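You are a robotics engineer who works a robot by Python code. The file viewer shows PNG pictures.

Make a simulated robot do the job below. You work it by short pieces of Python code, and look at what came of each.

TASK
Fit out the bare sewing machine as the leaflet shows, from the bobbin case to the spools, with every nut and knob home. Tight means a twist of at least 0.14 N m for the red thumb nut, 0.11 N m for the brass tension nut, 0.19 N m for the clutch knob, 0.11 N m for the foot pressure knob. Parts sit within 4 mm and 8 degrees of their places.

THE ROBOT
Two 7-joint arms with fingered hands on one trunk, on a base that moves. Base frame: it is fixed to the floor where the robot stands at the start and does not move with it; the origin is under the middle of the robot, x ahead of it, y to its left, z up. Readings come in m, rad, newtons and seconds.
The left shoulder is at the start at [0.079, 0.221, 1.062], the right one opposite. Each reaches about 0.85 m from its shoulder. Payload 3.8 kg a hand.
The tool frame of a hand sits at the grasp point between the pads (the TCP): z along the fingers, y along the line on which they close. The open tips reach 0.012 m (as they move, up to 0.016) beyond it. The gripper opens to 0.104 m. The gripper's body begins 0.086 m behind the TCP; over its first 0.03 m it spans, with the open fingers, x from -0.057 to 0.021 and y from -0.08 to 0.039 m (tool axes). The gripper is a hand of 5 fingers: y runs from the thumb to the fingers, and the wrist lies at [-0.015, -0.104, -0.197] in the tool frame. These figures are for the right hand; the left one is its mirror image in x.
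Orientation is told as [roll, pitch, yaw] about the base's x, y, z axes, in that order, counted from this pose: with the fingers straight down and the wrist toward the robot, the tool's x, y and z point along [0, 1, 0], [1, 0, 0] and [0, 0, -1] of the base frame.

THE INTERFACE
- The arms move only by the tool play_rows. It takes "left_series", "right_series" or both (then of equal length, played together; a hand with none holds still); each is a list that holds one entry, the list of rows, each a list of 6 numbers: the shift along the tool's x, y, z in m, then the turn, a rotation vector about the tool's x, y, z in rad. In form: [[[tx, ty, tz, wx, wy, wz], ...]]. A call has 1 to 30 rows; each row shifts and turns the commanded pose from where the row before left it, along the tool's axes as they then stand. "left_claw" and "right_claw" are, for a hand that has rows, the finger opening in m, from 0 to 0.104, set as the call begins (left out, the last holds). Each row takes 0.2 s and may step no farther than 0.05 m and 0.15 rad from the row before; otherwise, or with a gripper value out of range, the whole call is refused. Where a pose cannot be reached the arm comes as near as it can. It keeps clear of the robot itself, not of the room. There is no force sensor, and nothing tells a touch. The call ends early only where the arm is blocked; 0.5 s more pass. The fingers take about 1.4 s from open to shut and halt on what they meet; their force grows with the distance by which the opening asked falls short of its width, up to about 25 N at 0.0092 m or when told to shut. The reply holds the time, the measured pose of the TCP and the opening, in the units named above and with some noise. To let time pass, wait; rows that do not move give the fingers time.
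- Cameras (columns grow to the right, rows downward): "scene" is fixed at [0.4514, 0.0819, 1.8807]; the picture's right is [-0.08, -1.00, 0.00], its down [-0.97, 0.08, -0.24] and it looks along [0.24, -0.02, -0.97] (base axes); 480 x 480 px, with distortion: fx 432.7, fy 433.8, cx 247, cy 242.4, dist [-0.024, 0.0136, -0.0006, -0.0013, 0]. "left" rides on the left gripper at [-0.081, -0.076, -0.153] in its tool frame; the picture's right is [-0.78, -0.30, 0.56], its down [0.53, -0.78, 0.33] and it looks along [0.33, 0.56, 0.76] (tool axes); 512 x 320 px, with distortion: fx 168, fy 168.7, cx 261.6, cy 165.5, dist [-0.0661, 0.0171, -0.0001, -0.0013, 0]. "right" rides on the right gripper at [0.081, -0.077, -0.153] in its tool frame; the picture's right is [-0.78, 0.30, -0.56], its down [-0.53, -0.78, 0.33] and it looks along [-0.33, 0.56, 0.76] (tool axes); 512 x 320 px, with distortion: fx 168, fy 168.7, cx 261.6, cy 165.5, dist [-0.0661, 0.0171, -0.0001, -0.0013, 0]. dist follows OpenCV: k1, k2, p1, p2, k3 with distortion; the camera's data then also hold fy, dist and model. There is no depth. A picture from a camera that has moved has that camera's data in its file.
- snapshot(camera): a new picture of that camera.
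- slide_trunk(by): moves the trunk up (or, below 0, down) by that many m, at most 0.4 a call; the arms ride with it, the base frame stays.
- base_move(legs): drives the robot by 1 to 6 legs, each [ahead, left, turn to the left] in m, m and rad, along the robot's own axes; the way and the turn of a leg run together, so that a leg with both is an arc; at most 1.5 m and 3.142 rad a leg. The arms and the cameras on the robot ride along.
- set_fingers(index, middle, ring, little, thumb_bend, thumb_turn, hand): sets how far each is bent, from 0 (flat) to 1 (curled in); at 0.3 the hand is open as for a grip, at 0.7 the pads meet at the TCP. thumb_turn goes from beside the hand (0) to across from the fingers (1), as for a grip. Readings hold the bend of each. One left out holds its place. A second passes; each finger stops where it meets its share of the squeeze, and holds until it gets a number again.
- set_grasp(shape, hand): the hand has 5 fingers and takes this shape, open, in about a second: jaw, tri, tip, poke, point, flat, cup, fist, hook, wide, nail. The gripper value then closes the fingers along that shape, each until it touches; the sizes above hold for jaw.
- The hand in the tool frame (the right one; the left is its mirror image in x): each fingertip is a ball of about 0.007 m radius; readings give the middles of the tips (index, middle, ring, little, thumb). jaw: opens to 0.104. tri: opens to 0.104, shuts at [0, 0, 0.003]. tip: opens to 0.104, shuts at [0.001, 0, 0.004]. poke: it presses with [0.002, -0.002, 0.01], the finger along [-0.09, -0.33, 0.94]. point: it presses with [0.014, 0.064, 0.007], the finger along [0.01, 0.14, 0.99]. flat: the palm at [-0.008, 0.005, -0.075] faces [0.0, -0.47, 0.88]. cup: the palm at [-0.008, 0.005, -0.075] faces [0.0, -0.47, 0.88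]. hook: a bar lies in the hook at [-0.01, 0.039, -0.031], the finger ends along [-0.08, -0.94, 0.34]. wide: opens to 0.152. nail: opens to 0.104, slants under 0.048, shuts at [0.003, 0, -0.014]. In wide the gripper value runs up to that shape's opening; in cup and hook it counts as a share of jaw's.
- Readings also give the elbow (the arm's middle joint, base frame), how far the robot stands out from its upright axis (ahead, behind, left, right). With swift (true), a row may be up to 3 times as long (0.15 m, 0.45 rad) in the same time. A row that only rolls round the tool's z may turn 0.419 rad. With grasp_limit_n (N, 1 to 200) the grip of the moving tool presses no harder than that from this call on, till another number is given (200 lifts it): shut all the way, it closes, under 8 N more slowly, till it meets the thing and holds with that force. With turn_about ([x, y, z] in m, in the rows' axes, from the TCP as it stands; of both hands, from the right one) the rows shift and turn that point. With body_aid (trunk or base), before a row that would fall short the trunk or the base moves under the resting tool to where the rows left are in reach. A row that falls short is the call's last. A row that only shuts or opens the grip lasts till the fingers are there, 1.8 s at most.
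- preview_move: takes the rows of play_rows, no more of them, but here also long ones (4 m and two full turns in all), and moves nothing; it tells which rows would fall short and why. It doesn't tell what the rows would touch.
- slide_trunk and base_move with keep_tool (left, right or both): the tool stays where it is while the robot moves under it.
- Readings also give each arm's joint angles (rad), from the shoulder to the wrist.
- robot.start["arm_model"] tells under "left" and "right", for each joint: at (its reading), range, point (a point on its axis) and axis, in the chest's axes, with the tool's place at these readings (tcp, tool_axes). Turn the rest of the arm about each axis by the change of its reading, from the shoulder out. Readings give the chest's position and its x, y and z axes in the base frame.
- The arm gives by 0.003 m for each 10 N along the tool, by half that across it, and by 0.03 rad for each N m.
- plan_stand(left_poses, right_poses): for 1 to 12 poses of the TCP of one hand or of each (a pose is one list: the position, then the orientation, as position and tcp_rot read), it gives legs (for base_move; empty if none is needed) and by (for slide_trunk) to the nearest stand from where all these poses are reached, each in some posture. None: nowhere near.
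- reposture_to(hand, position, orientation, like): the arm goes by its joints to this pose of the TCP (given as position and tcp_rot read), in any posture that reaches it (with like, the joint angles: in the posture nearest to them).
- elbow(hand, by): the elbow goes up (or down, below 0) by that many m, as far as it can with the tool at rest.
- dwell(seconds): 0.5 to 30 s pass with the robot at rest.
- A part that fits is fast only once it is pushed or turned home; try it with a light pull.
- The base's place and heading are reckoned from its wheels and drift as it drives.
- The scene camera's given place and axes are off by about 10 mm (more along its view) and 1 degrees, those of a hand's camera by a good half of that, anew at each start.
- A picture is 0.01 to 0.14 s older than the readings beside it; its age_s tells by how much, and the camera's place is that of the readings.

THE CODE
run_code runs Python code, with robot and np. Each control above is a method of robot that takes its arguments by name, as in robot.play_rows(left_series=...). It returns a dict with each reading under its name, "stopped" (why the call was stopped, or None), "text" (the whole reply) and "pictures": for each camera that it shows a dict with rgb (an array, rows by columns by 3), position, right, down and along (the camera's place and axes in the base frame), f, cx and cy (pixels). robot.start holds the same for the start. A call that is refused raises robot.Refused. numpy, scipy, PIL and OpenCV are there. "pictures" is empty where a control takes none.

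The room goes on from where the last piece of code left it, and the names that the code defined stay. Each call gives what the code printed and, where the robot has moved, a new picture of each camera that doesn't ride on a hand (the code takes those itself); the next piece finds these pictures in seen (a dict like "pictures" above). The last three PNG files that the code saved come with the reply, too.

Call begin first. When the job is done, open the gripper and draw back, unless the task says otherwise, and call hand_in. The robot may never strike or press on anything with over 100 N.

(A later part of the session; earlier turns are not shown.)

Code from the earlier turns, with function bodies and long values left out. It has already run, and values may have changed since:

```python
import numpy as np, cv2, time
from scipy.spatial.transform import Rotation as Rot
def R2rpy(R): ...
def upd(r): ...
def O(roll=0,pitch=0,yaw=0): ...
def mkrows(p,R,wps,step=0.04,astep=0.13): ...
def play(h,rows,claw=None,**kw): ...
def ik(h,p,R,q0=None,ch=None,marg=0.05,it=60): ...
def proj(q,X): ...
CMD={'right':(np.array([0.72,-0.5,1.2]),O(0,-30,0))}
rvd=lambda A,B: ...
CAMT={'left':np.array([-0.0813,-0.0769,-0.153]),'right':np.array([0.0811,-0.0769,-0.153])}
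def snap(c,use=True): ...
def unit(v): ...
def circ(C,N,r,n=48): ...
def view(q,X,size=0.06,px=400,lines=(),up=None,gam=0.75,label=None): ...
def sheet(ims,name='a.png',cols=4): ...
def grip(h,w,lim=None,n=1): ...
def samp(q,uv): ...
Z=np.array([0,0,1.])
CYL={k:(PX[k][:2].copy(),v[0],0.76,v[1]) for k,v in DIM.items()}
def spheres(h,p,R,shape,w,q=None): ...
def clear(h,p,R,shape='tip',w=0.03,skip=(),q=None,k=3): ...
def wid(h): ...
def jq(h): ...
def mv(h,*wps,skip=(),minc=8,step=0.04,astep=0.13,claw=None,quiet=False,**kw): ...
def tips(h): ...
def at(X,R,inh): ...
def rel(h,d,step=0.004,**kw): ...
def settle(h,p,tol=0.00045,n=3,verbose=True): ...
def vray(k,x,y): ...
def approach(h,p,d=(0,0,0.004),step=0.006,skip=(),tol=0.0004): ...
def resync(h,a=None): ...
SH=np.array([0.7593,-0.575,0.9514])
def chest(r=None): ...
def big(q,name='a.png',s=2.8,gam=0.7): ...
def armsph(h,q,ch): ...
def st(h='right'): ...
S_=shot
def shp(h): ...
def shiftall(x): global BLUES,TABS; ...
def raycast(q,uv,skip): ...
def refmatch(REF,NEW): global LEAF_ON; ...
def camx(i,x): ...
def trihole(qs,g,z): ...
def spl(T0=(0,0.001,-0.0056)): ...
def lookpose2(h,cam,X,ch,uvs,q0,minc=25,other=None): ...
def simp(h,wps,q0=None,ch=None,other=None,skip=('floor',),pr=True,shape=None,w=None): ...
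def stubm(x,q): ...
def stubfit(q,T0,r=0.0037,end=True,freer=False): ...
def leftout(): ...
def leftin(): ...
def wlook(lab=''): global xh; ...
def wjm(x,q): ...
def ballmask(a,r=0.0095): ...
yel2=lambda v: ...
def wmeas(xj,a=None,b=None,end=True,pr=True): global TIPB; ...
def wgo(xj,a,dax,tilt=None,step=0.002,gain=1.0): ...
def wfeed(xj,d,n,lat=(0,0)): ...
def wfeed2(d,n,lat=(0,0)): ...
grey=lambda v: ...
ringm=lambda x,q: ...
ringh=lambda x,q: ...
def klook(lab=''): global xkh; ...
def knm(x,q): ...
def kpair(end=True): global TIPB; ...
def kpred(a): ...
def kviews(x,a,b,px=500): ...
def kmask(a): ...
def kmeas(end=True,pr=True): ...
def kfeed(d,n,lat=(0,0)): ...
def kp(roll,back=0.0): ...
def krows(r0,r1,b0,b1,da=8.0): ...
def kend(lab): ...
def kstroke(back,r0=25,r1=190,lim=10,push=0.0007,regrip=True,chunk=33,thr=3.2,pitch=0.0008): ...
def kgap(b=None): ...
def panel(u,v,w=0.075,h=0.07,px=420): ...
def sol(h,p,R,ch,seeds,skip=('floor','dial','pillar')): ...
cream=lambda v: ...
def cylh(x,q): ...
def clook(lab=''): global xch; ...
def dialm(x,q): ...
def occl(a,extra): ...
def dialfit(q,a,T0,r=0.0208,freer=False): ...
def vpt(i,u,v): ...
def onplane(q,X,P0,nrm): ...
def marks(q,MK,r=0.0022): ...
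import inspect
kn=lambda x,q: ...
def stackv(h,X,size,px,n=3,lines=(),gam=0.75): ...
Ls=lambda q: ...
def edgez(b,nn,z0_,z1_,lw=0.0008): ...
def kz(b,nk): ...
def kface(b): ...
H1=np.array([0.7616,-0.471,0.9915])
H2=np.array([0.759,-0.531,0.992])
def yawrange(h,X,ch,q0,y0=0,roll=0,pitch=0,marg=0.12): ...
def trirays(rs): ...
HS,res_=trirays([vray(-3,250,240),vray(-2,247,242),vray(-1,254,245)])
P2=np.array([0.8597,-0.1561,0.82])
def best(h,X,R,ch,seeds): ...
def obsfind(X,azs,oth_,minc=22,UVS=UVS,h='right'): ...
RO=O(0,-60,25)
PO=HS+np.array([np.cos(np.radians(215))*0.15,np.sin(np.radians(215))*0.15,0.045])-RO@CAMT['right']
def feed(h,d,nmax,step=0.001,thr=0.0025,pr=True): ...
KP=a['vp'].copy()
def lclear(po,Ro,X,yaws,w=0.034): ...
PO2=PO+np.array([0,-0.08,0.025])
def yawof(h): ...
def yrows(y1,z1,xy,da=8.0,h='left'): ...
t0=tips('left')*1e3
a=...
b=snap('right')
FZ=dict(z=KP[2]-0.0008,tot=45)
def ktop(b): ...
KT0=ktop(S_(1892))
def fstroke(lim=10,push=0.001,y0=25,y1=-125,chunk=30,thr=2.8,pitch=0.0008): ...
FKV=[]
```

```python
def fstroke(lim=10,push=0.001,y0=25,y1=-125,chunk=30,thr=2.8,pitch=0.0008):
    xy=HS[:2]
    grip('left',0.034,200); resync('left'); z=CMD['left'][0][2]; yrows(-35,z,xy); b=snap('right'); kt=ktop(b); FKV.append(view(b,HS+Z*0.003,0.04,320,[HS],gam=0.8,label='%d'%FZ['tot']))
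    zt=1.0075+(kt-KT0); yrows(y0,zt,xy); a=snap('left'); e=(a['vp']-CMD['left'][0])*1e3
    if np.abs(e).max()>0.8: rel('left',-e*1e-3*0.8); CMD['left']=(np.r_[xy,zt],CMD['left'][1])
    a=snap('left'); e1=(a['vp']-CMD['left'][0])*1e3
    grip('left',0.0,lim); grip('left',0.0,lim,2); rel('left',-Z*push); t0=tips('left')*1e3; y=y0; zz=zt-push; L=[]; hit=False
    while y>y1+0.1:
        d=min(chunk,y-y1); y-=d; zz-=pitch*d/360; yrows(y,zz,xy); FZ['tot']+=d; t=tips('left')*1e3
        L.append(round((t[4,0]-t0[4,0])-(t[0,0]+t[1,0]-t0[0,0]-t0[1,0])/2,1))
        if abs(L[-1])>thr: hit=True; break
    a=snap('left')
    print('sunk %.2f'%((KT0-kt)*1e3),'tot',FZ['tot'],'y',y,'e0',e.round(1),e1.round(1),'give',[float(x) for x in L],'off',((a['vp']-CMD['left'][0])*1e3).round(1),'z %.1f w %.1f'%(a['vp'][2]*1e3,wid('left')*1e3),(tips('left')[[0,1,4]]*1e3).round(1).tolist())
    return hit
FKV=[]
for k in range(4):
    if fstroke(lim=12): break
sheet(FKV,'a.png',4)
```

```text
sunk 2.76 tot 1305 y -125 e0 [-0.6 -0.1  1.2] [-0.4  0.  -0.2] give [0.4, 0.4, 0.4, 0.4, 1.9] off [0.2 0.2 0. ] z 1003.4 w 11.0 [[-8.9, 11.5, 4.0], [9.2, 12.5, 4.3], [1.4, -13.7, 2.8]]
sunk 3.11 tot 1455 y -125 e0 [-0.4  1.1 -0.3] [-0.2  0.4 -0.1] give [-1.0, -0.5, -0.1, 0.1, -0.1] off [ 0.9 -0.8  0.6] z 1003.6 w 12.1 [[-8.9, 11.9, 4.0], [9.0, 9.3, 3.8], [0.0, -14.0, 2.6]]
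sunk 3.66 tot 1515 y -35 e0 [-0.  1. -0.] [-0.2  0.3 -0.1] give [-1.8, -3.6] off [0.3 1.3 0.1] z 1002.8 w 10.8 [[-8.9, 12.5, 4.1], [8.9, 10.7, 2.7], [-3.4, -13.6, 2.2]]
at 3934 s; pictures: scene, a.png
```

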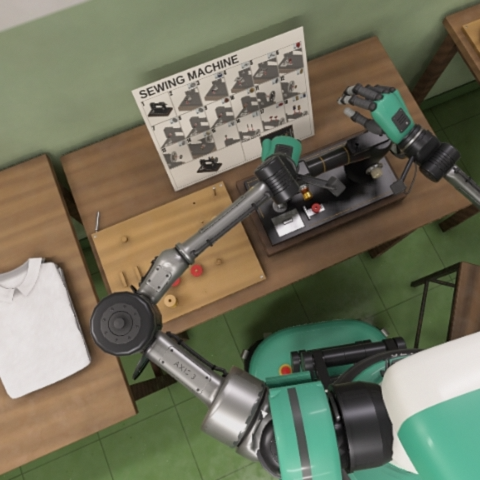

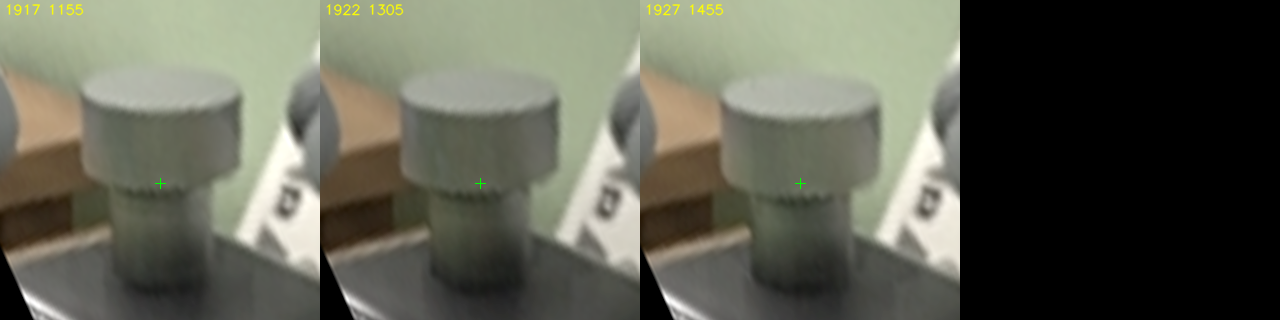

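```python
xy=HS[:2]
grip('left',0.034,200); resync('left'); b=snap('right'); kt=ktop(b); print('sunk',(KT0-kt)*1e3); zt=1.0070+(kt-KT0)
yrows(0,zt,xy); yrows(-8,zt,xy); a=snap('left'); e=a['vp']-CMD['left'][0]; print(e*1e3)
if np.abs(e).max()>0.0007: rel('left',-e*0.8); CMD['left']=(np.r_[xy,zt],CMD['left'][1])
grip('left',0.0,22); grip('left',0.0,22,2); t0=tips('left')*1e3; y=-8; print(t0[[0,1,4]].round(1).tolist()); ims=[]
for k in range(12):
    y-=5; yrows(y,zt,xy); a=snap('left'); t=tips('left')*1e3; g=(t[4,0]-t0[4,0])-(t[0,0]+t[1,0]-t0[0,0]-t0[1,0])/2
    print(y,'give %.1f'%g,'lag mrad %.1f'%(rvd(CMD['left'][1],a['vR'])[2]*1e3),t[[0,1,4]].round(1).tolist(),((a['vp']-CMD['left'][0])*1e3).round(1))
    if k%4==0: ims.append(view(a,HS+Z*0.005,0.05,400,gam=0.7))
    if g<-4.4: break
ims.append(view(a,HS+Z*0.005,0.05,400,gam=0.7)); sheet(ims,'a.png',len(ims))
```

```text
sunk 3.598162029917251
[-0.1415  0.2128  0.0958]
[[-9.0, 10.2, 4.0], [8.0, 11.3, 3.1], [-0.1, -14.1, 2.8]]
-13 give -1.5 lag mrad 1.4 [[-8.8, 10.3, 3.5], [8.6, 10.3, 3.1], [-1.2, -13.9, 3.3]] [-0.1  0.5 -0. ]
-18 give -2.6 lag mrad -2.1 [[-8.8, 10.3, 3.5], [9.8, 10.6, 2.9], [-1.7, -13.9, 3.1]] [0.  0.5 0.3]
-23 give -4.3 lag mrad 2.9 [[-7.5, 12.1, 4.5], [9.3, 10.3, 3.2], [-3.0, -12.5, 3.4]] [-0.1  0.8  0. ]
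-28 give -4.4 lag mrad -1.0 [[-7.2, 11.9, 3.5], [9.3, 10.3, 3.2], [-3.0, -12.5, 3.4]] [-0.2  0.7  0.1]
at 3944 s; pictures: scene, a.png
```

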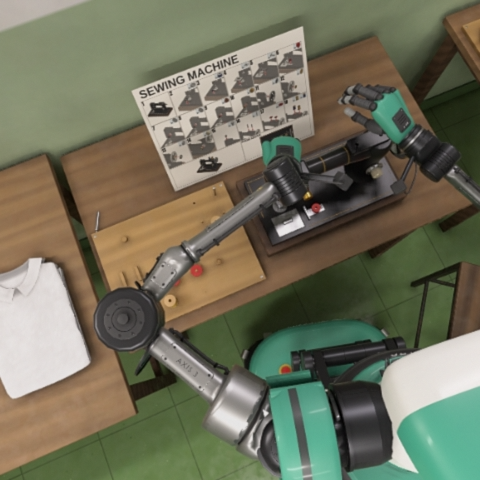

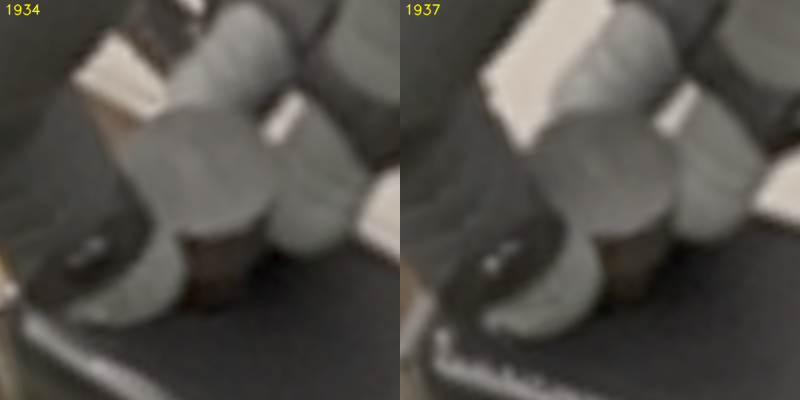

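```python
def lagavg(h,n=5): 
    v=[rvd(CMD[h][1],snap(h)['vR'])[2]*1e3 for i in range(n)]; return np.mean(v),np.std(v)
for k in range(3):
    y-=4; yrows(y,zt,xy); a=snap('left'); t=tips('left')*1e3; g=(t[4,0]-t0[4,0])-(t[0,0]+t[1,0]-t0[0,0]-t0[1,0])/2
    print(y,'give %.1f'%g,'lag mrad %.1f'%(rvd(CMD['left'][1],a['vR'])[2]*1e3),t[[0,1,4]].round(1).tolist(),((a['vp']-CMD['left'][0])*1e3).round(1))
    if g<-6.2: break
l1=lagavg('left'); ims=[view(a,HS+Z*0.005,0.05,400,gam=0.7)]
grip('left',0.034,200,3); l2=lagavg('left'); print('lag loaded',l1,'free',l2,tips('left')[[0,1,4]].round(4))
b=snap('right'); print('sunk',(KT0-ktop(b))*1e3); ims.append(view(b,HS+Z*0.003,0.04,400,gam=0.8)); sheet(ims,'a.png',2)
```

```text
-32 give -3.8 lag mrad -7.2 [[-9.4, 11.6, 3.8], [9.3, 10.3, 3.2], [-3.5, -13.2, 2.2]] [ 0.   1.1 -0.1]
-36 give -4.2 lag mrad -6.8 [[-9.4, 11.6, 3.8], [10.0, 10.4, 3.5], [-3.5, -13.2, 2.2]] [ 0.   1.2 -0.2]
-40 give -3.8 lag mrad -10.3 [[-9.4, 11.6, 3.8], [10.0, 10.4, 3.5], [-3.1, -12.9, 2.1]] [-0.2  1.2 -0.1]
lag loaded (np.float64(-10.284974785458013), np.float64(0.024632063471125135)) free (np.float64(-0.9804092084440214), np.float64(0.00544399004339697)) [[-0.0087  0.0237  0.0043]
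 [ 0.0086  0.0244  0.0023]
 [-0.0002 -0.0249  0.0036]]
sunk 3.6443129193117763
at 3948 s; pictures: scene, a.png
```

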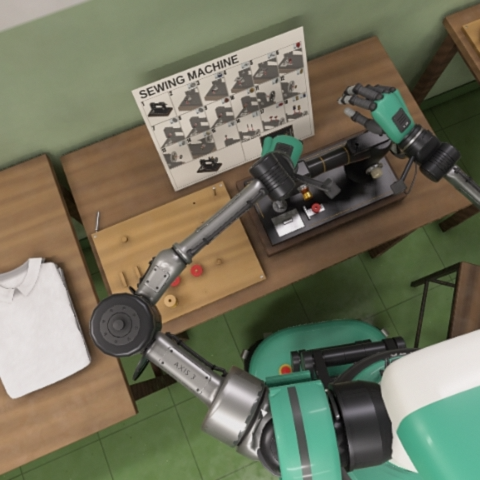

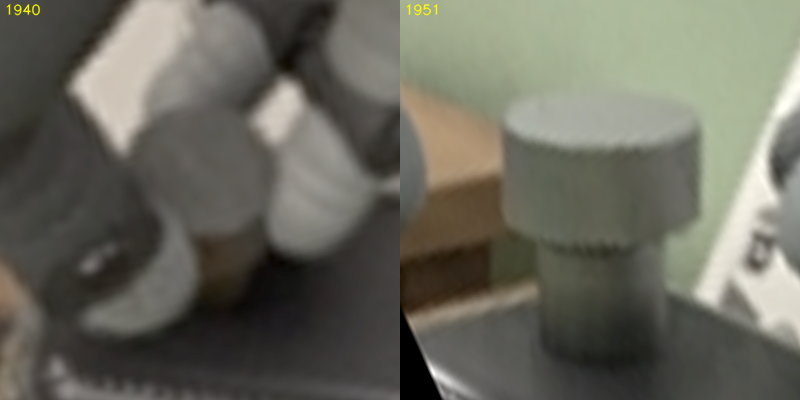

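```python
CYL['footM']=(HS[:2].copy(),0.0102,0.982,1.006)
resync('left'); rel('left',Z*0.05,step=0.01)
mv('right',(PO2+np.array([-0.02,-0.08,0.07]),RO),(np.array([0.80,-0.70,1.12]),RO),minc=20); st('right')
HM=(H1+H2)/2; qs=[]
for y,dl in ((-20,0.0),(-65,0),(-105,0.0)):
    mv('left',(HM+np.array([0,dl,0.055]),O(0,0,y)),minc=18,quiet=True); qs.append(snap('left'))
st('left'); print([q['nm'] for q in qs])
sheet([view(q,Hh,0.03,400,[Hh,circ(Hh,Z,0.002)],gam=0.6) for Hh in (H1,H2) for q in qs],'a.png',3)
```

```text
mv right (48.7, 'top', 'thumb') (118.9, 'index', 'index')
[ 0.8   -0.701  1.12 ] [  0.  -60.   25.5] [ 1.71  1.12 -1.76  1.4   0.59  0.52  1.01] elb [ 0.28 -0.78  1.18] [(138, 'wheelM', 'thumb'), (157, 'knobM', 'thumb')] 1.1822
[ 0.76  -0.502  1.045] [   0.     0.1 -105.3] [ 1.66  0.1  -1.27  0.85  1.83 -1.35 -0.84] elb [ 0.6  -0.15  1.18] [(43, 'top', 'index'), (56, 'pillar', 'index')] 1.1806
[16, 40, 0]
at 3957 s; pictures: scene, a.png
```

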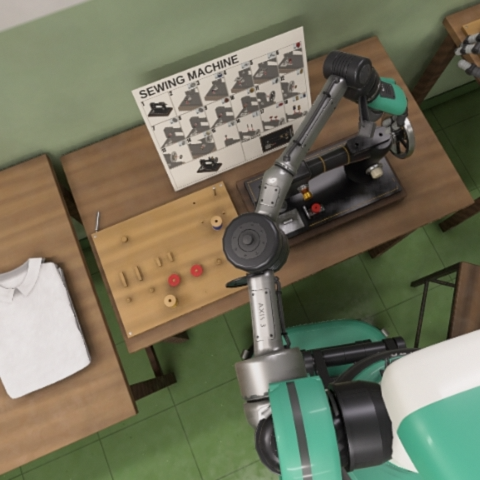

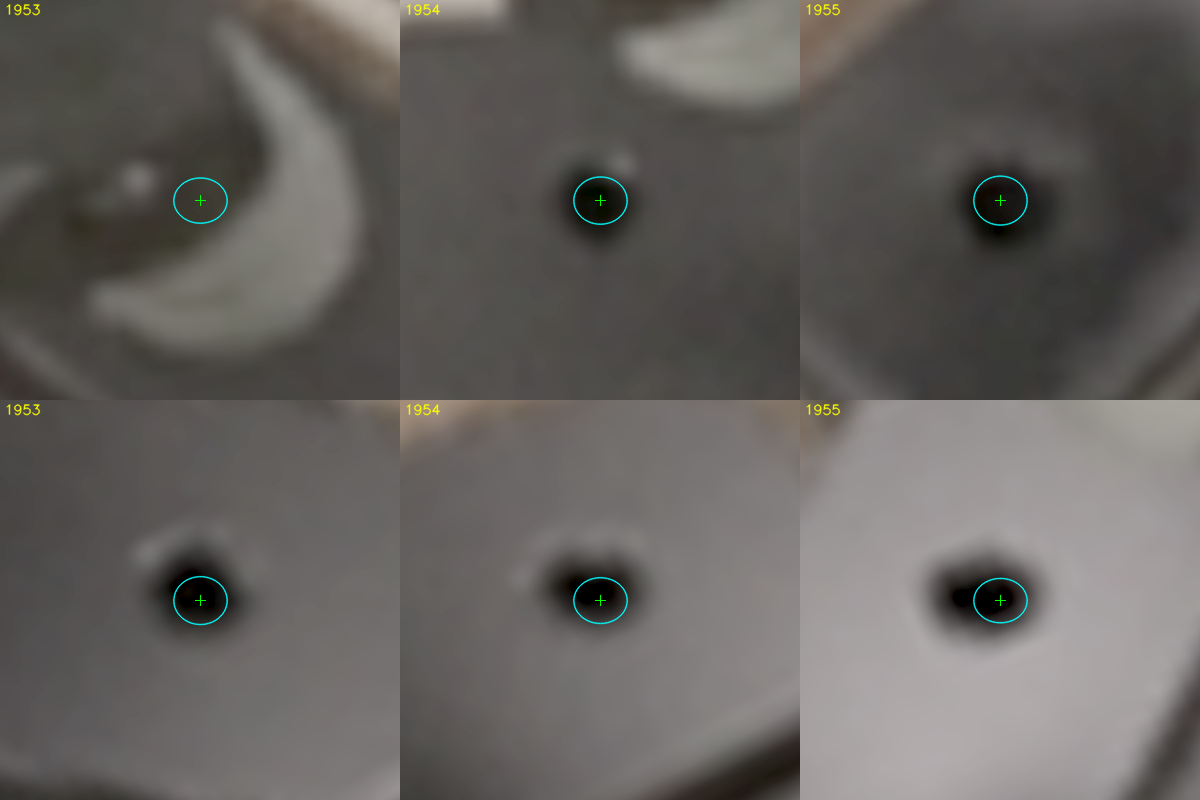

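```python
H2n,r2=trirays([vray(-3,197,192),vray(-2,194,190),vray(-1,185,195)]); H1n,r1=trirays([vray(-5,200,205),vray(-4,202,207)]); print(H2n,r2,H1n,r1)
H2=H2n.copy(); H1=np.r_[H1n[:2],H2[2]] if abs(H1n[2]-H2[2])<0.002 else H1
mv('left',(HM+np.array([0,0.03,0.09]),O(0,0,-70)),minc=18,quiet=True)
upd(robot.set_grasp(shape='tip',hand='left')); SH['left']='tip' if isinstance(SH,dict) and 'left' in SH else None
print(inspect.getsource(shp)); grip('left',0.016,200,2); print(tips('left').round(4),wid('left'))
P2=np.array([0.8597,-0.1561,0.825])
W5=[(np.array([0.80,-0.20,1.07]),O(0,0,-70)),(P2+Z*0.12,O(0,0,-70)),(P2+Z*0.03,O(0,0,-70))]
q_,W_,E_=simp('left',W5+[(P2+Z*0.03,O(0,0,-120)),(P2+Z*0.03,O(0,0,-30))])
```

```text
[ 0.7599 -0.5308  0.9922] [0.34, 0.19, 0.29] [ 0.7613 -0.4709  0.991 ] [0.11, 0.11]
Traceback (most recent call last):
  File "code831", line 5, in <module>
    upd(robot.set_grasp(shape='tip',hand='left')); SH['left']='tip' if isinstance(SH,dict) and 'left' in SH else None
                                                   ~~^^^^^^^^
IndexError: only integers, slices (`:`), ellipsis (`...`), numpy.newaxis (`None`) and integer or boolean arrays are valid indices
at 3959 s; pictures: scene
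```

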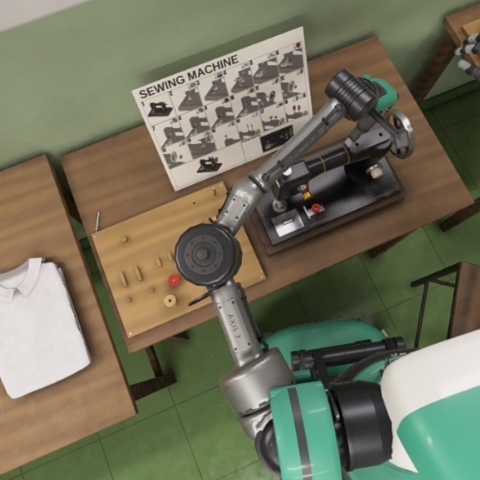

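```python
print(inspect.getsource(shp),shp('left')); grip('left',0.016,200,2); print(tips('left').round(4),wid('left'))
P2=np.array([0.8597,-0.1561,0.825])
W5=[(np.array([0.80,-0.20,1.07]),O(0,0,-70)),(P2+Z*0.12,O(0,0,-70)),(P2+Z*0.03,O(0,0,-70))]
q_,W_,E_=simp('left',W5+[(P2+Z*0.03,O(0,0,-110)),(P2+Z*0.03,O(0,0,-30))])
assert E_<1e-3 and W_[0]>8
mv('left',*W5,minc=10); qs=[snap('left')]
for y in (-110,-30): mv('left',(P2+Z*0.03,O(0,0,y)),minc=10,quiet=True); qs.append(snap('left'))
print([q['nm'] for q in qs]); B2=np.r_[P2[:2],0.774]
sheet([view(q,P2-Z*0.022,0.06,500,[P2,B2],gam=0.8) for q in qs],'a.png',3)
```

```text
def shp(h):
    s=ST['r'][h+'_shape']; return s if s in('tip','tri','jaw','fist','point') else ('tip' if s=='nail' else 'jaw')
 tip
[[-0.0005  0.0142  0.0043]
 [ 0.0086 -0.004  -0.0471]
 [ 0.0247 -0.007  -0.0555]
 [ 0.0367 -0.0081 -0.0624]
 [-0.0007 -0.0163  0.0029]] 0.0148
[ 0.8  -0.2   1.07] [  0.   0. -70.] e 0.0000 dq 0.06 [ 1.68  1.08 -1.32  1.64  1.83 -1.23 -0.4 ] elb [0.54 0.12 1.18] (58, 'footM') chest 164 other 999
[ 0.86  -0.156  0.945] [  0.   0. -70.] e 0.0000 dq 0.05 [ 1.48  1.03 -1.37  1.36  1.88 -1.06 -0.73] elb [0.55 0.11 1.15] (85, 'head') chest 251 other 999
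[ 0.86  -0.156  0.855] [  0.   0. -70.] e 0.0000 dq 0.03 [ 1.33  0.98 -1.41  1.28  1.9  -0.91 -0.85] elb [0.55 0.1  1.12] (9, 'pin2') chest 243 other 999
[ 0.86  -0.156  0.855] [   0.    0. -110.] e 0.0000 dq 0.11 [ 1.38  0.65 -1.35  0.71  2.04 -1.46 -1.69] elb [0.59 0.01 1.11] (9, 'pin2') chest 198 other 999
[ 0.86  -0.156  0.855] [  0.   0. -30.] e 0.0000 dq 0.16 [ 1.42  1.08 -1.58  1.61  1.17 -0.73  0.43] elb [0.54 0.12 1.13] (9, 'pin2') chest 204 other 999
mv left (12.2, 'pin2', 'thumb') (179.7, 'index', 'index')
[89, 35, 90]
at 3970 s; pictures: scene, a.png
```

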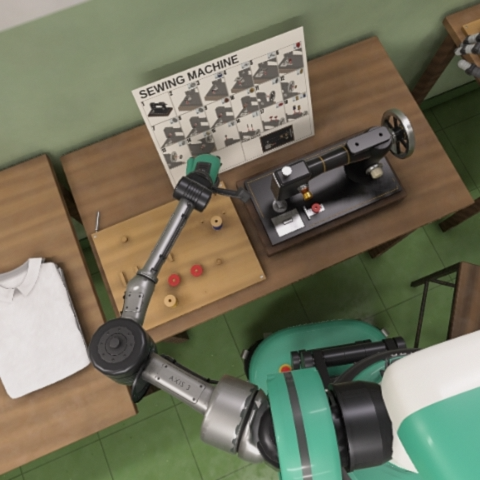

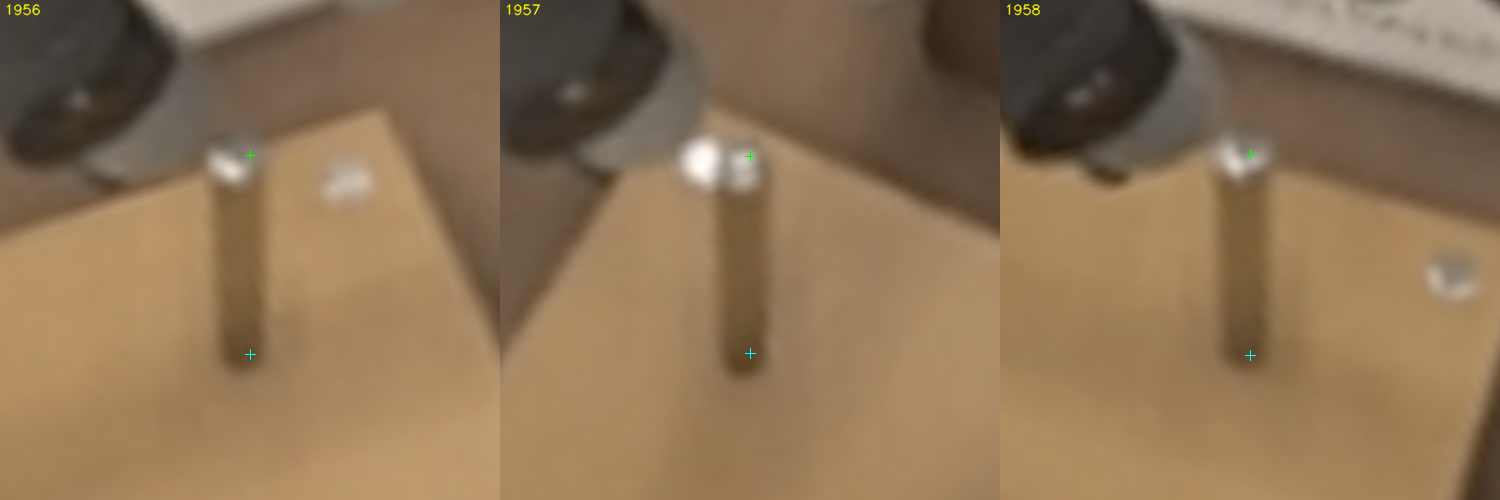

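```python
T2,r1=trirays([vray(-3,236,160),vray(-2,242,165),vray(-1,241,155)]); B2,r2=trirays([vray(-3,242,357),vray(-2,243,360),vray(-1,244,352)]); print(T2,r1,B2,r2,np.linalg.norm(T2-B2))
ax2=unit(T2-B2); G2=T2-ax2*0.007
RP=O(0,0,-70); TIPC=np.array([-0.0005,-0.0008,0.0036])
mv('left',(at(G2+Z*0.022,RP,TIPC),RP),minc=3,skip=('pin2',),quiet=True)
a=approach('left',at(G2,RP,TIPC),d=(0,0,0.005),step=0.005); print(tips('left')[[0,4]].round(4))
tp=a['vp']+tips('left')@a['vR'].T
sheet([view(a,G2,0.05,600,[T2,B2,tp[0],tp[4]],gam=0.8)],'a.png',1)
```

```text
[ 0.8601 -0.1549  0.824 ] [0.28, 0.23, 0.21] [ 0.8602 -0.1551  0.7731] [0.07, 0.04, 0.04] 0.05090004131362001
settle err mm [ 0.34 -0.36  0.23] nm 86 it 1
[[-0.0005  0.0142  0.0043]
 [-0.0007 -0.0163  0.0029]]
at 3974 s; pictures: scene, a.png
```

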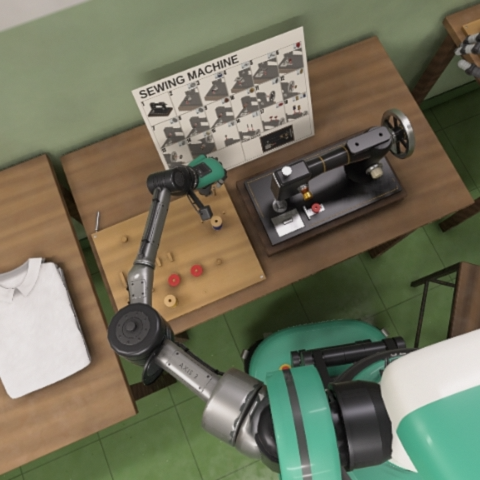

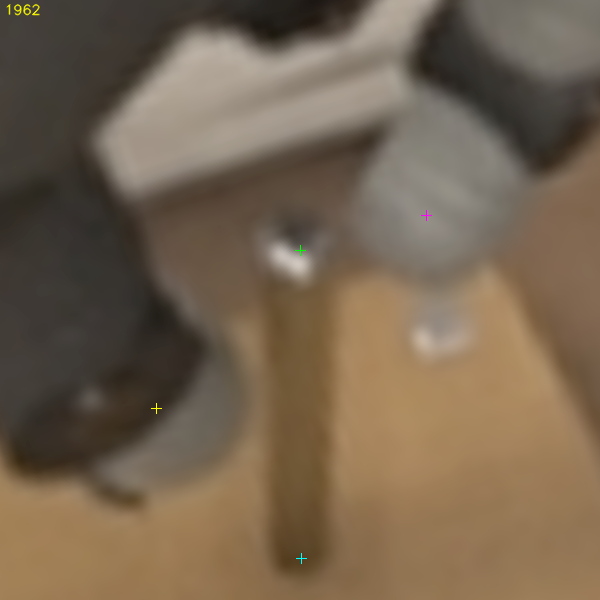

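```python
grip('left',0.0,5); a=snap('left'); print(wid('left'),tips('left')[[0,4]].round(4)); ims=[view(a,G2-Z*0.012,0.06,400,[T2,B2],gam=0.8)]
P0=a['vp'].copy(); a=feed('left',Z,5,step=0.002,thr=0.004); ims.append(view(a,G2-Z*0.002,0.06,400,[B2],gam=0.8))
rel('left',Z*0.02,step=0.004); a=snap('left'); print(wid('left'),tips('left')[[0,4]].round(4)); ims.append(view(a,G2+Z*0.018,0.06,400,[B2],gam=0.8))
sheet(ims,'a.png',3)
```

```text
0.0013 [[-0.0009  0.0072  0.004 ]
 [ 0.0006 -0.0097  0.0025]]
0 [ 0.1 -0.1  1.6] [ 1.5 -1.2 -1. ] 0.5
1 [ 0.2 -0.4  4.3] [ 1.5 -1.6 -0.3] 0.5
2 [ 0.1 -0.1  5.6] [ 1.5 -1.3 -1. ] 0.5
3 [-0.5  0.1  7.9] [ 0.9 -1.  -0.7] 0.5
4 [-0.1  0.1  9.9] [ 1.2 -1.  -0.7] 0.5
0.0001 [[-0.0009  0.0072  0.004 ]
 [ 0.0006 -0.0097  0.0025]]
at 3980 s; pictures: scene, a.png
```

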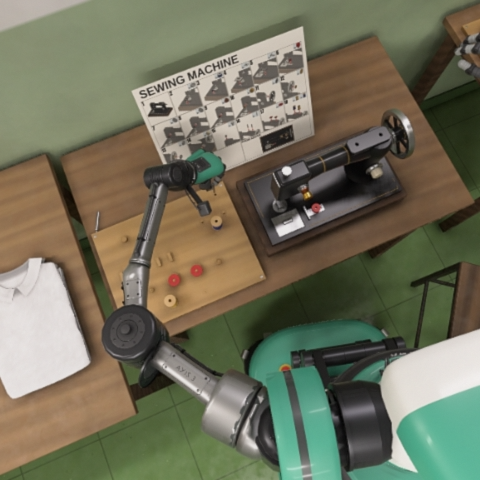

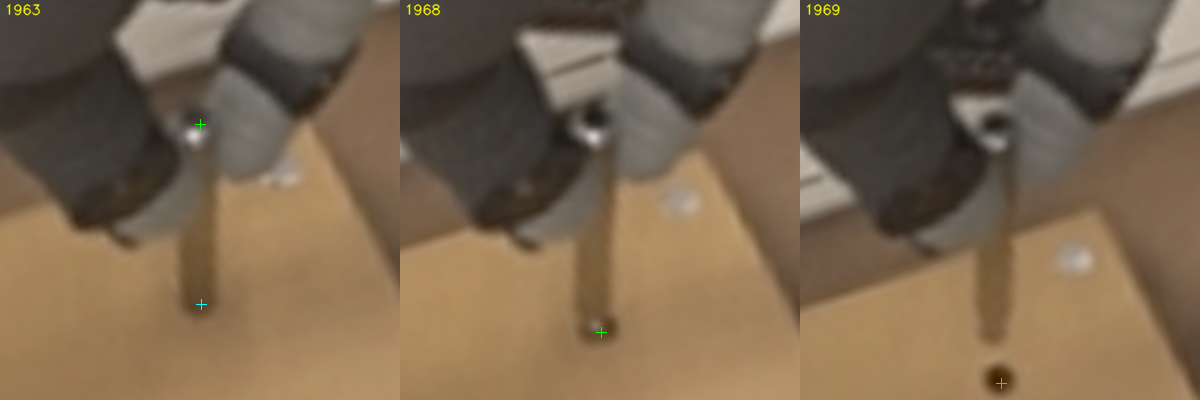

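```python
CYL.pop('pin2',None); PLEN=0.0526
RP=O(0,0,-75); p_=CMD['left'][0]
W6=[(np.r_[p_[:2],0.98],O(0,0,-70)),(np.array([0.82,-0.19,1.10]),O(0,0,-70)),(np.array([0.765,-0.45,1.10]),RP),(H2+Z*(PLEN+0.02),RP)]
q_,W_,E_=simp('left',W6,pr=False); print(q_.round(2),W_,E_)
mv('left',*W6,minc=15,step=0.015,astep=0.05); a=snap('left'); print(a['nm'],wid('left')); st('left')
sheet([view(a,H2+Z*0.03,0.09,600,[H2],gam=0.7)],'a.png',1)
ch=chest(); ql,_=ik('left',H2+Z*(PLEN-0.007),RP,jq('left'),ch); oth_=armsph('left',ql,ch)[:2]
OBS=obsfind(H2+Z*0.005,((225,0.14,0.04),(240,0.14,0.045),(240,0.17,0.055),(255,0.16,0.055)),oth_,minc=22,UVS=[(256,160),(150,160),(130,90),(256,60),(200,40),(100,50),(100,220),(200,260)])
OBS.sort(key=lambda t:np.linalg.norm(rvd(t[6],RO)))
for i,t in enumerate(OBS[:20:2]): print(2*i,t[:5],t[5].round(3),np.degrees(R2rpy(t[6])).round(0),t[7].round(2))
```

```text
[ 1.78  0.16 -1.46  1.08  1.67 -1.09 -0.11] (57, 'wheelM') 6.946259428279429e-06
mv left (58.6, 'wheelM', 'index') (114.9, 'index', 'index')
30 0.0006
[ 0.759 -0.531  1.063] [  0.3   0.3 -74.8] [ 1.77  0.15 -1.46  1.09  1.65 -1.09 -0.11] elb [ 0.6  -0.14  1.21] [(55, 'wheelM', 'index'), (60, 'top', 'index')] 1.183
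0 (39, 219, 225, 0.14, (100, 220)) [ 0.849 -0.609  1.048] [ 27. -69.   7.] [ 1.38  0.8  -1.6   1.16  0.88  0.74  0.77]
2 (49, 214, 225, 0.14, (130, 90)) [ 0.846 -0.641  1.001] [-17. -44.  37.] [ 1.    0.79 -0.83  1.33  2.06 -0.41 -1.21]
4 (35, 219, 225, 0.14, (130, 90)) [ 0.831 -0.644  0.955] [  7. -37.  16.] [ 1.02  0.83 -0.94  1.32  1.97 -0.4  -0.78]
6 (64, 237, 225, 0.14, (100, 50)) [ 0.841 -0.67   0.995] [-17. -41.  29.] [ 1.77  0.92 -2.02  1.42  1.28  0.18  0.16]
8 (38, 180, 240, 0.14, (130, 90)) [ 0.862 -0.623  0.968] [  0. -38.  37.] [ 1.12  0.55 -0.75  0.9   2.06 -0.84 -1.24]
10 (48, 189, 240, 0.17, (130, 90)) [ 0.847 -0.649  0.978] [  0. -38.  37.] [ 1.11  0.61 -0.73  0.93  2.07 -0.88 -1.24]
12 (49, 153, 240, 0.17, (100, 220)) [ 0.854 -0.616  1.043] [ 36. -63.  11.] [ 1.    0.38 -0.33  0.77  2.32 -1.04 -1.38]
14 (37, 127, 240, 0.14, (100, 220)) [ 0.869 -0.59   1.033] [ 37. -63.  11.] [ 1.    0.2  -0.02  0.72  1.96 -1.12 -1.36]
16 (61, 191, 240, 0.14, (100, 50)) [ 0.876 -0.643  1.007] [-23. -40.  49.] [ 1.11  0.62 -0.77  1.05  2.07 -0.67 -1.44]
18 (82, 200, 240, 0.17, (100, 50)) [ 0.861 -0.669  1.017] [-23. -40.  49.] [ 1.1   0.68 -0.74  1.07  2.08 -0.72 -1.44]
at 3989 s; pictures: scene, a.png
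```

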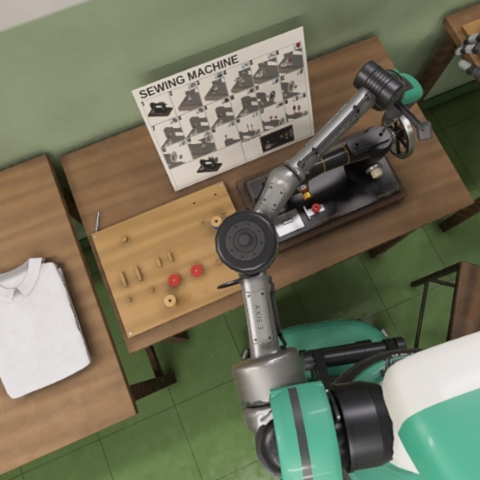

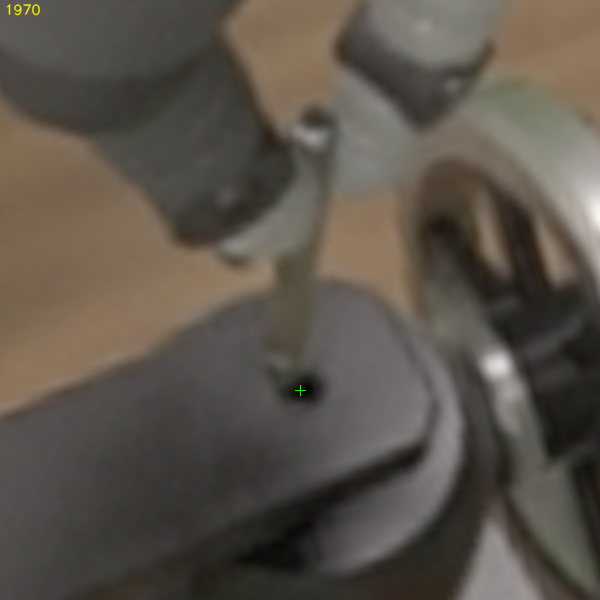

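```python
def campose(X,az,D_,dz,R,h='right'): return X+np.array([np.cos(np.radians(az))*D_,np.sin(np.radians(az))*D_,dz])-R@CAMT[h]
RO2=O(10,-58,18); PO3=campose(H2,230,0.14,0.055,RO2); print(PO3,clear('right',PO3,RO2,'tri',0.02,k=1)[0])
q_,W_,E_=simp('right',[(PO3+np.array([0,-0.03,0.05]),RO2),(PO3,RO2)],other=oth_)
assert E_<1e-3 and W_[0]>20
mv('right',(PO3+np.array([0,-0.03,0.05]),RO2),(PO3,RO2),minc=20); a=snap('left'); b=snap('right'); print(a['nm'],b['nm'])
sheet([view(q,H2+Z*0.036,0.09,720,[H2],gam=0.7) for q in (a,b)],'a.png',2); big(b,'b.png')
```

```text
[ 0.858  -0.633   1.0251] (47.7, 'wheelM', 'thumb')
[ 0.858 -0.663  1.075] [ 10. -58.  18.] e 0.0000 dq 0.06 [ 1.62  0.87 -1.75  1.16  0.66  0.54  1.02] elb [ 0.35 -0.75  1.16] (99, 'wheelM') chest 230 other 96
[ 0.858 -0.633  1.025] [ 10. -58.  18.] e 0.0000 dq 0.06 [ 1.47  0.84 -1.67  1.19  0.74  0.52  0.85] elb [ 0.35 -0.75  1.13] (51, 'wheelM') chest 225 other 70
mv right (47.7, 'wheelM', 'thumb') (76.6, 'palm', 'index')
30 68
at 3990 s; pictures: scene, a.png, b.png
```

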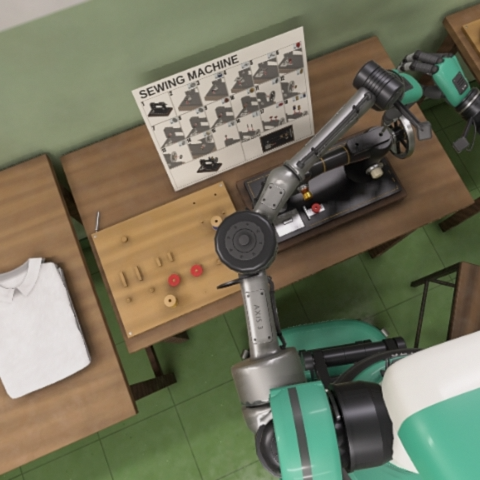

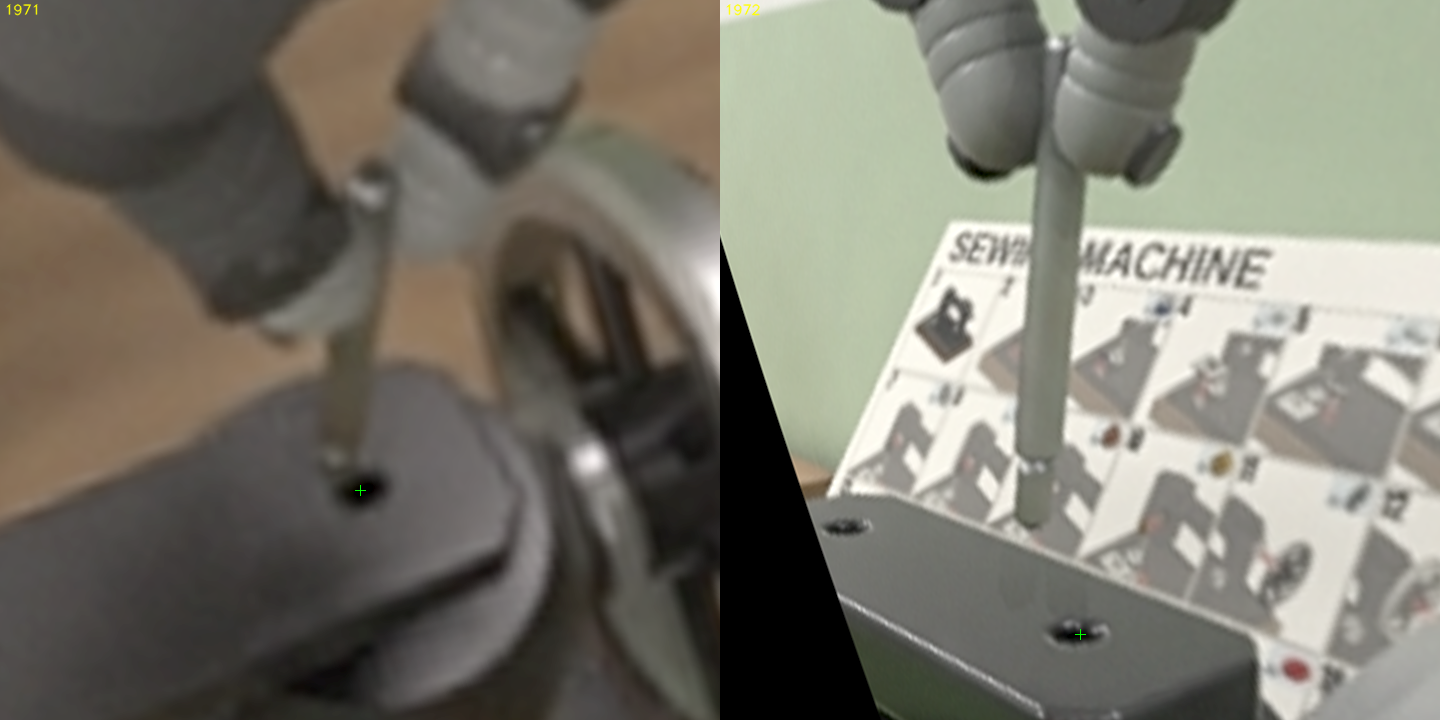

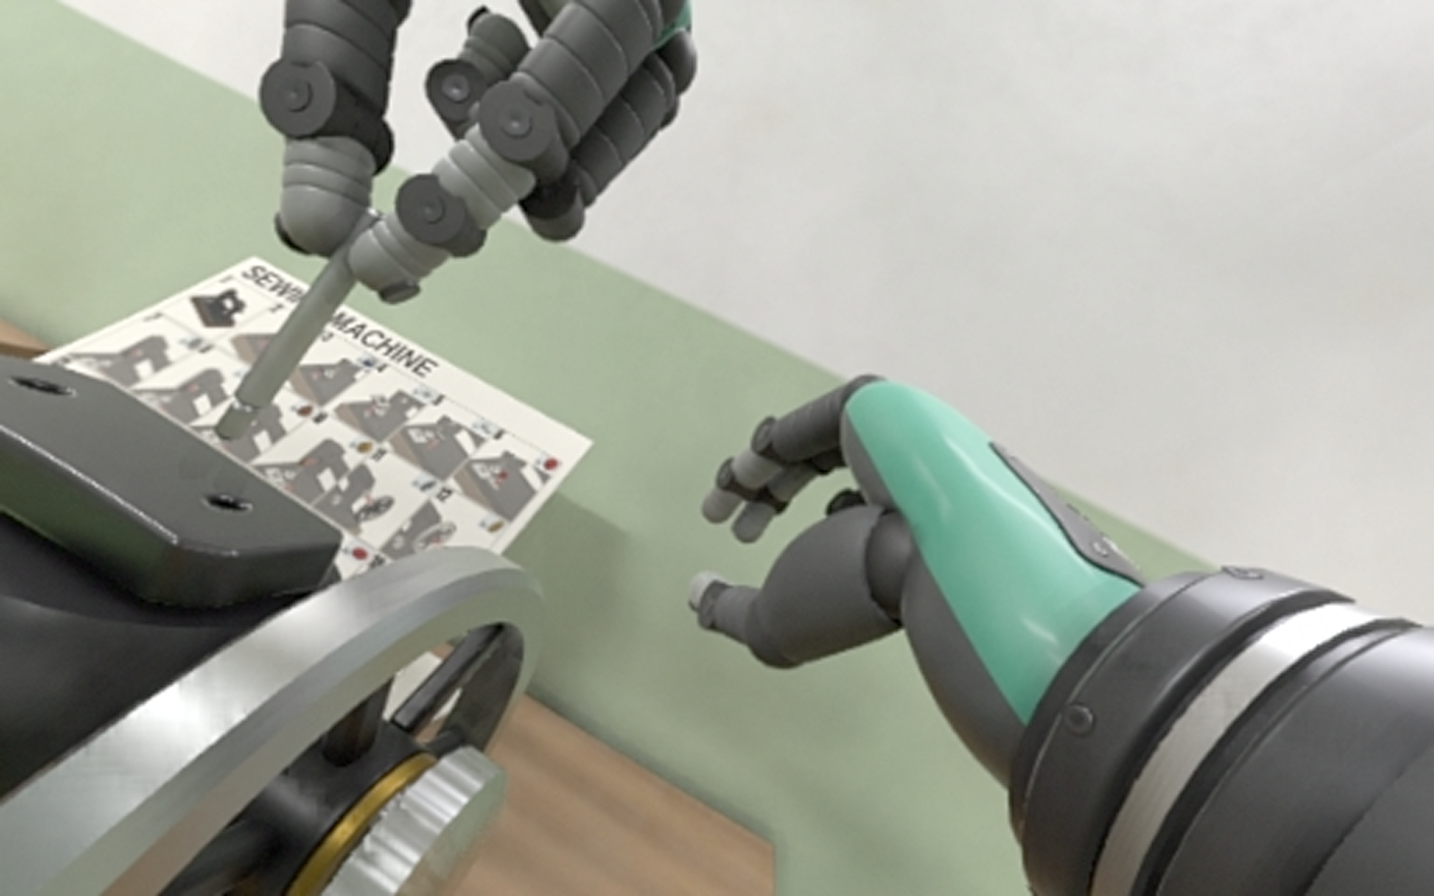

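```python
def axis2(kL,l1,l2,kR,r1,r2):
    oL,d1=vray(kL,*l1); _,d2=vray(kL,*l2); oR,e1=vray(kR,*r1); _,e2=vray(kR,*r2)
    nL=unit(np.cross(d1,d2)); nR=unit(np.cross(e1,e2)); u=unit(np.cross(nL,nR)); u*=np.sign(u[2])
    f=lambda e:oR+e*((oL-oR)@nL/(e@nL)); return u,f(e1),f(e2)
u,Tp,Bp=axis2(-2,(370,185),(341,447),-1,(340,50),(312,528)); print(u,np.degrees(np.arccos(u[2])),Tp,Bp,np.linalg.norm(Tp-Bp))
def upright(h,a,u,Bp,target):
    dR=Rot.align_vectors([Z],[u])[0].as_matrix(); p,R=CMD[h]; off=a['vp']-p
    return target+dR@(a['vp']-Bp)-off,dR@R
BIN=a['vR'].T@(Bp-a['vp']); print('BIN',BIN)
p1,R1=upright('left',a,u,Bp,H2+Z*0.010); mv('left',(p1,R1),minc=15,step=0.004,astep=0.03,quiet=True)
a=snap('left'); Bq=a['vp']+a['vR']@BIN; rel('left',H2+Z*0.003-Bq,step=0.003); a=snap('left'); b=snap('right'); Bq=a['vp']+a['vR']@BIN; print((Bq-H2)*1e3)
sheet([view(q,H2+Z*0.03,0.08,640,[H2,[H2,H2+Z*0.065]],gam=0.7) for q in (a,b)],'a.png',2)
sheet([view(q,H2+Z*0.005,0.025,500,gam=0.6) for q in (a,b)],'b.png',2)
```

```text
[ 0.0145 -0.0808  0.9966] 4.709095409646378 [ 0.7571 -0.5304  1.0657] [ 0.7562 -0.5256  1.006 ] 0.05991547082554609
BIN [-0.0016 -0.0063  0.0563]
[0.4889 0.0673 3.5018]
at 3993 s; pictures: scene, a.png, b.png
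```

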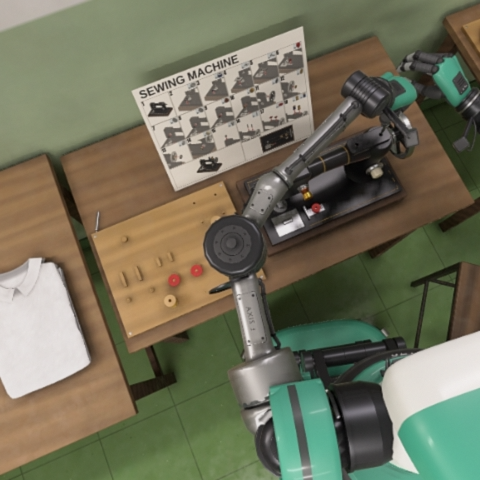

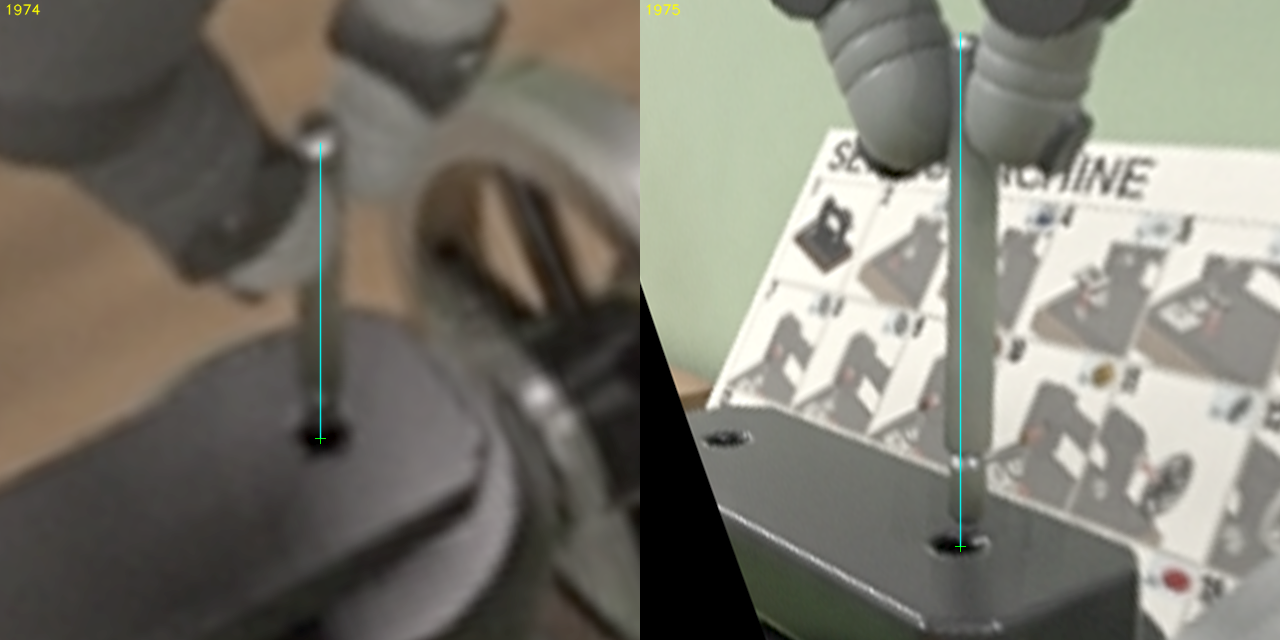

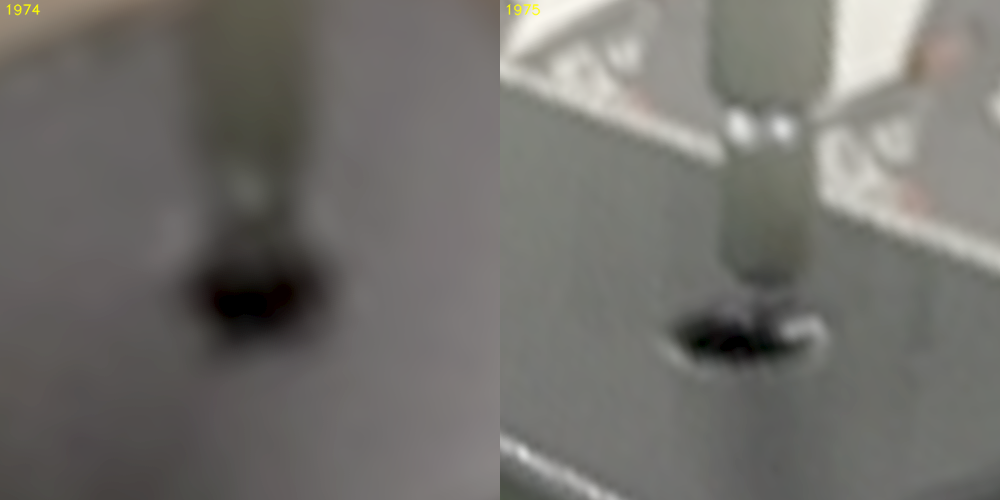

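```python
P0=a['vp'].copy(); a=settle('left',P0+np.array([-0.0011,0.0004,-0.001]),tol=0.0004,n=2); b=snap('right'); ims=[view(b,H2+Z*0.005,0.025,400,gam=0.6)]
a=feed('left',-Z,4,thr=0.003); b=snap('right'); ims.append(view(b,H2+Z*0.005,0.025,400,gam=0.6))
a=feed('left',-Z,3,thr=0.003); b=snap('right'); ims.append(view(b,H2+Z*0.005,0.025,400,gam=0.6))
sheet(ims,'b.png',3); sheet([view(q,H2+Z*0.03,0.08,640,[H2,[H2,H2+Z*0.065]],gam=0.7) for q in (a,b)],'a.png',2)
```

```text
settle err mm [-0.12 -0.38 -0.75] nm 24 it 2
0 [-1.1  0.7 -0.4] [-1.  -0.4 -1.2] 0.0
1 [-0.4  0.3 -2.3] [-0.4 -0.7 -2.1] 0.0
2 [-0.6  0.2 -3.3] [-0.6 -0.8 -2.2] 0.0
3 [-0.3  0.3 -3.5] [-0.3 -0.7 -1.3] 0.0
0 [-0.4  0.1 -4.2] [-0.4 -0.9 -1. ] 0.0
1 [-1.   0.3 -4.3] [-1.  -0.8 -0.2] 0.0
2 [-1.   0.3 -4.4] [-1.  -0.7  0.7] 0.0
at 3996 s; pictures: scene, b.png, a.png
```

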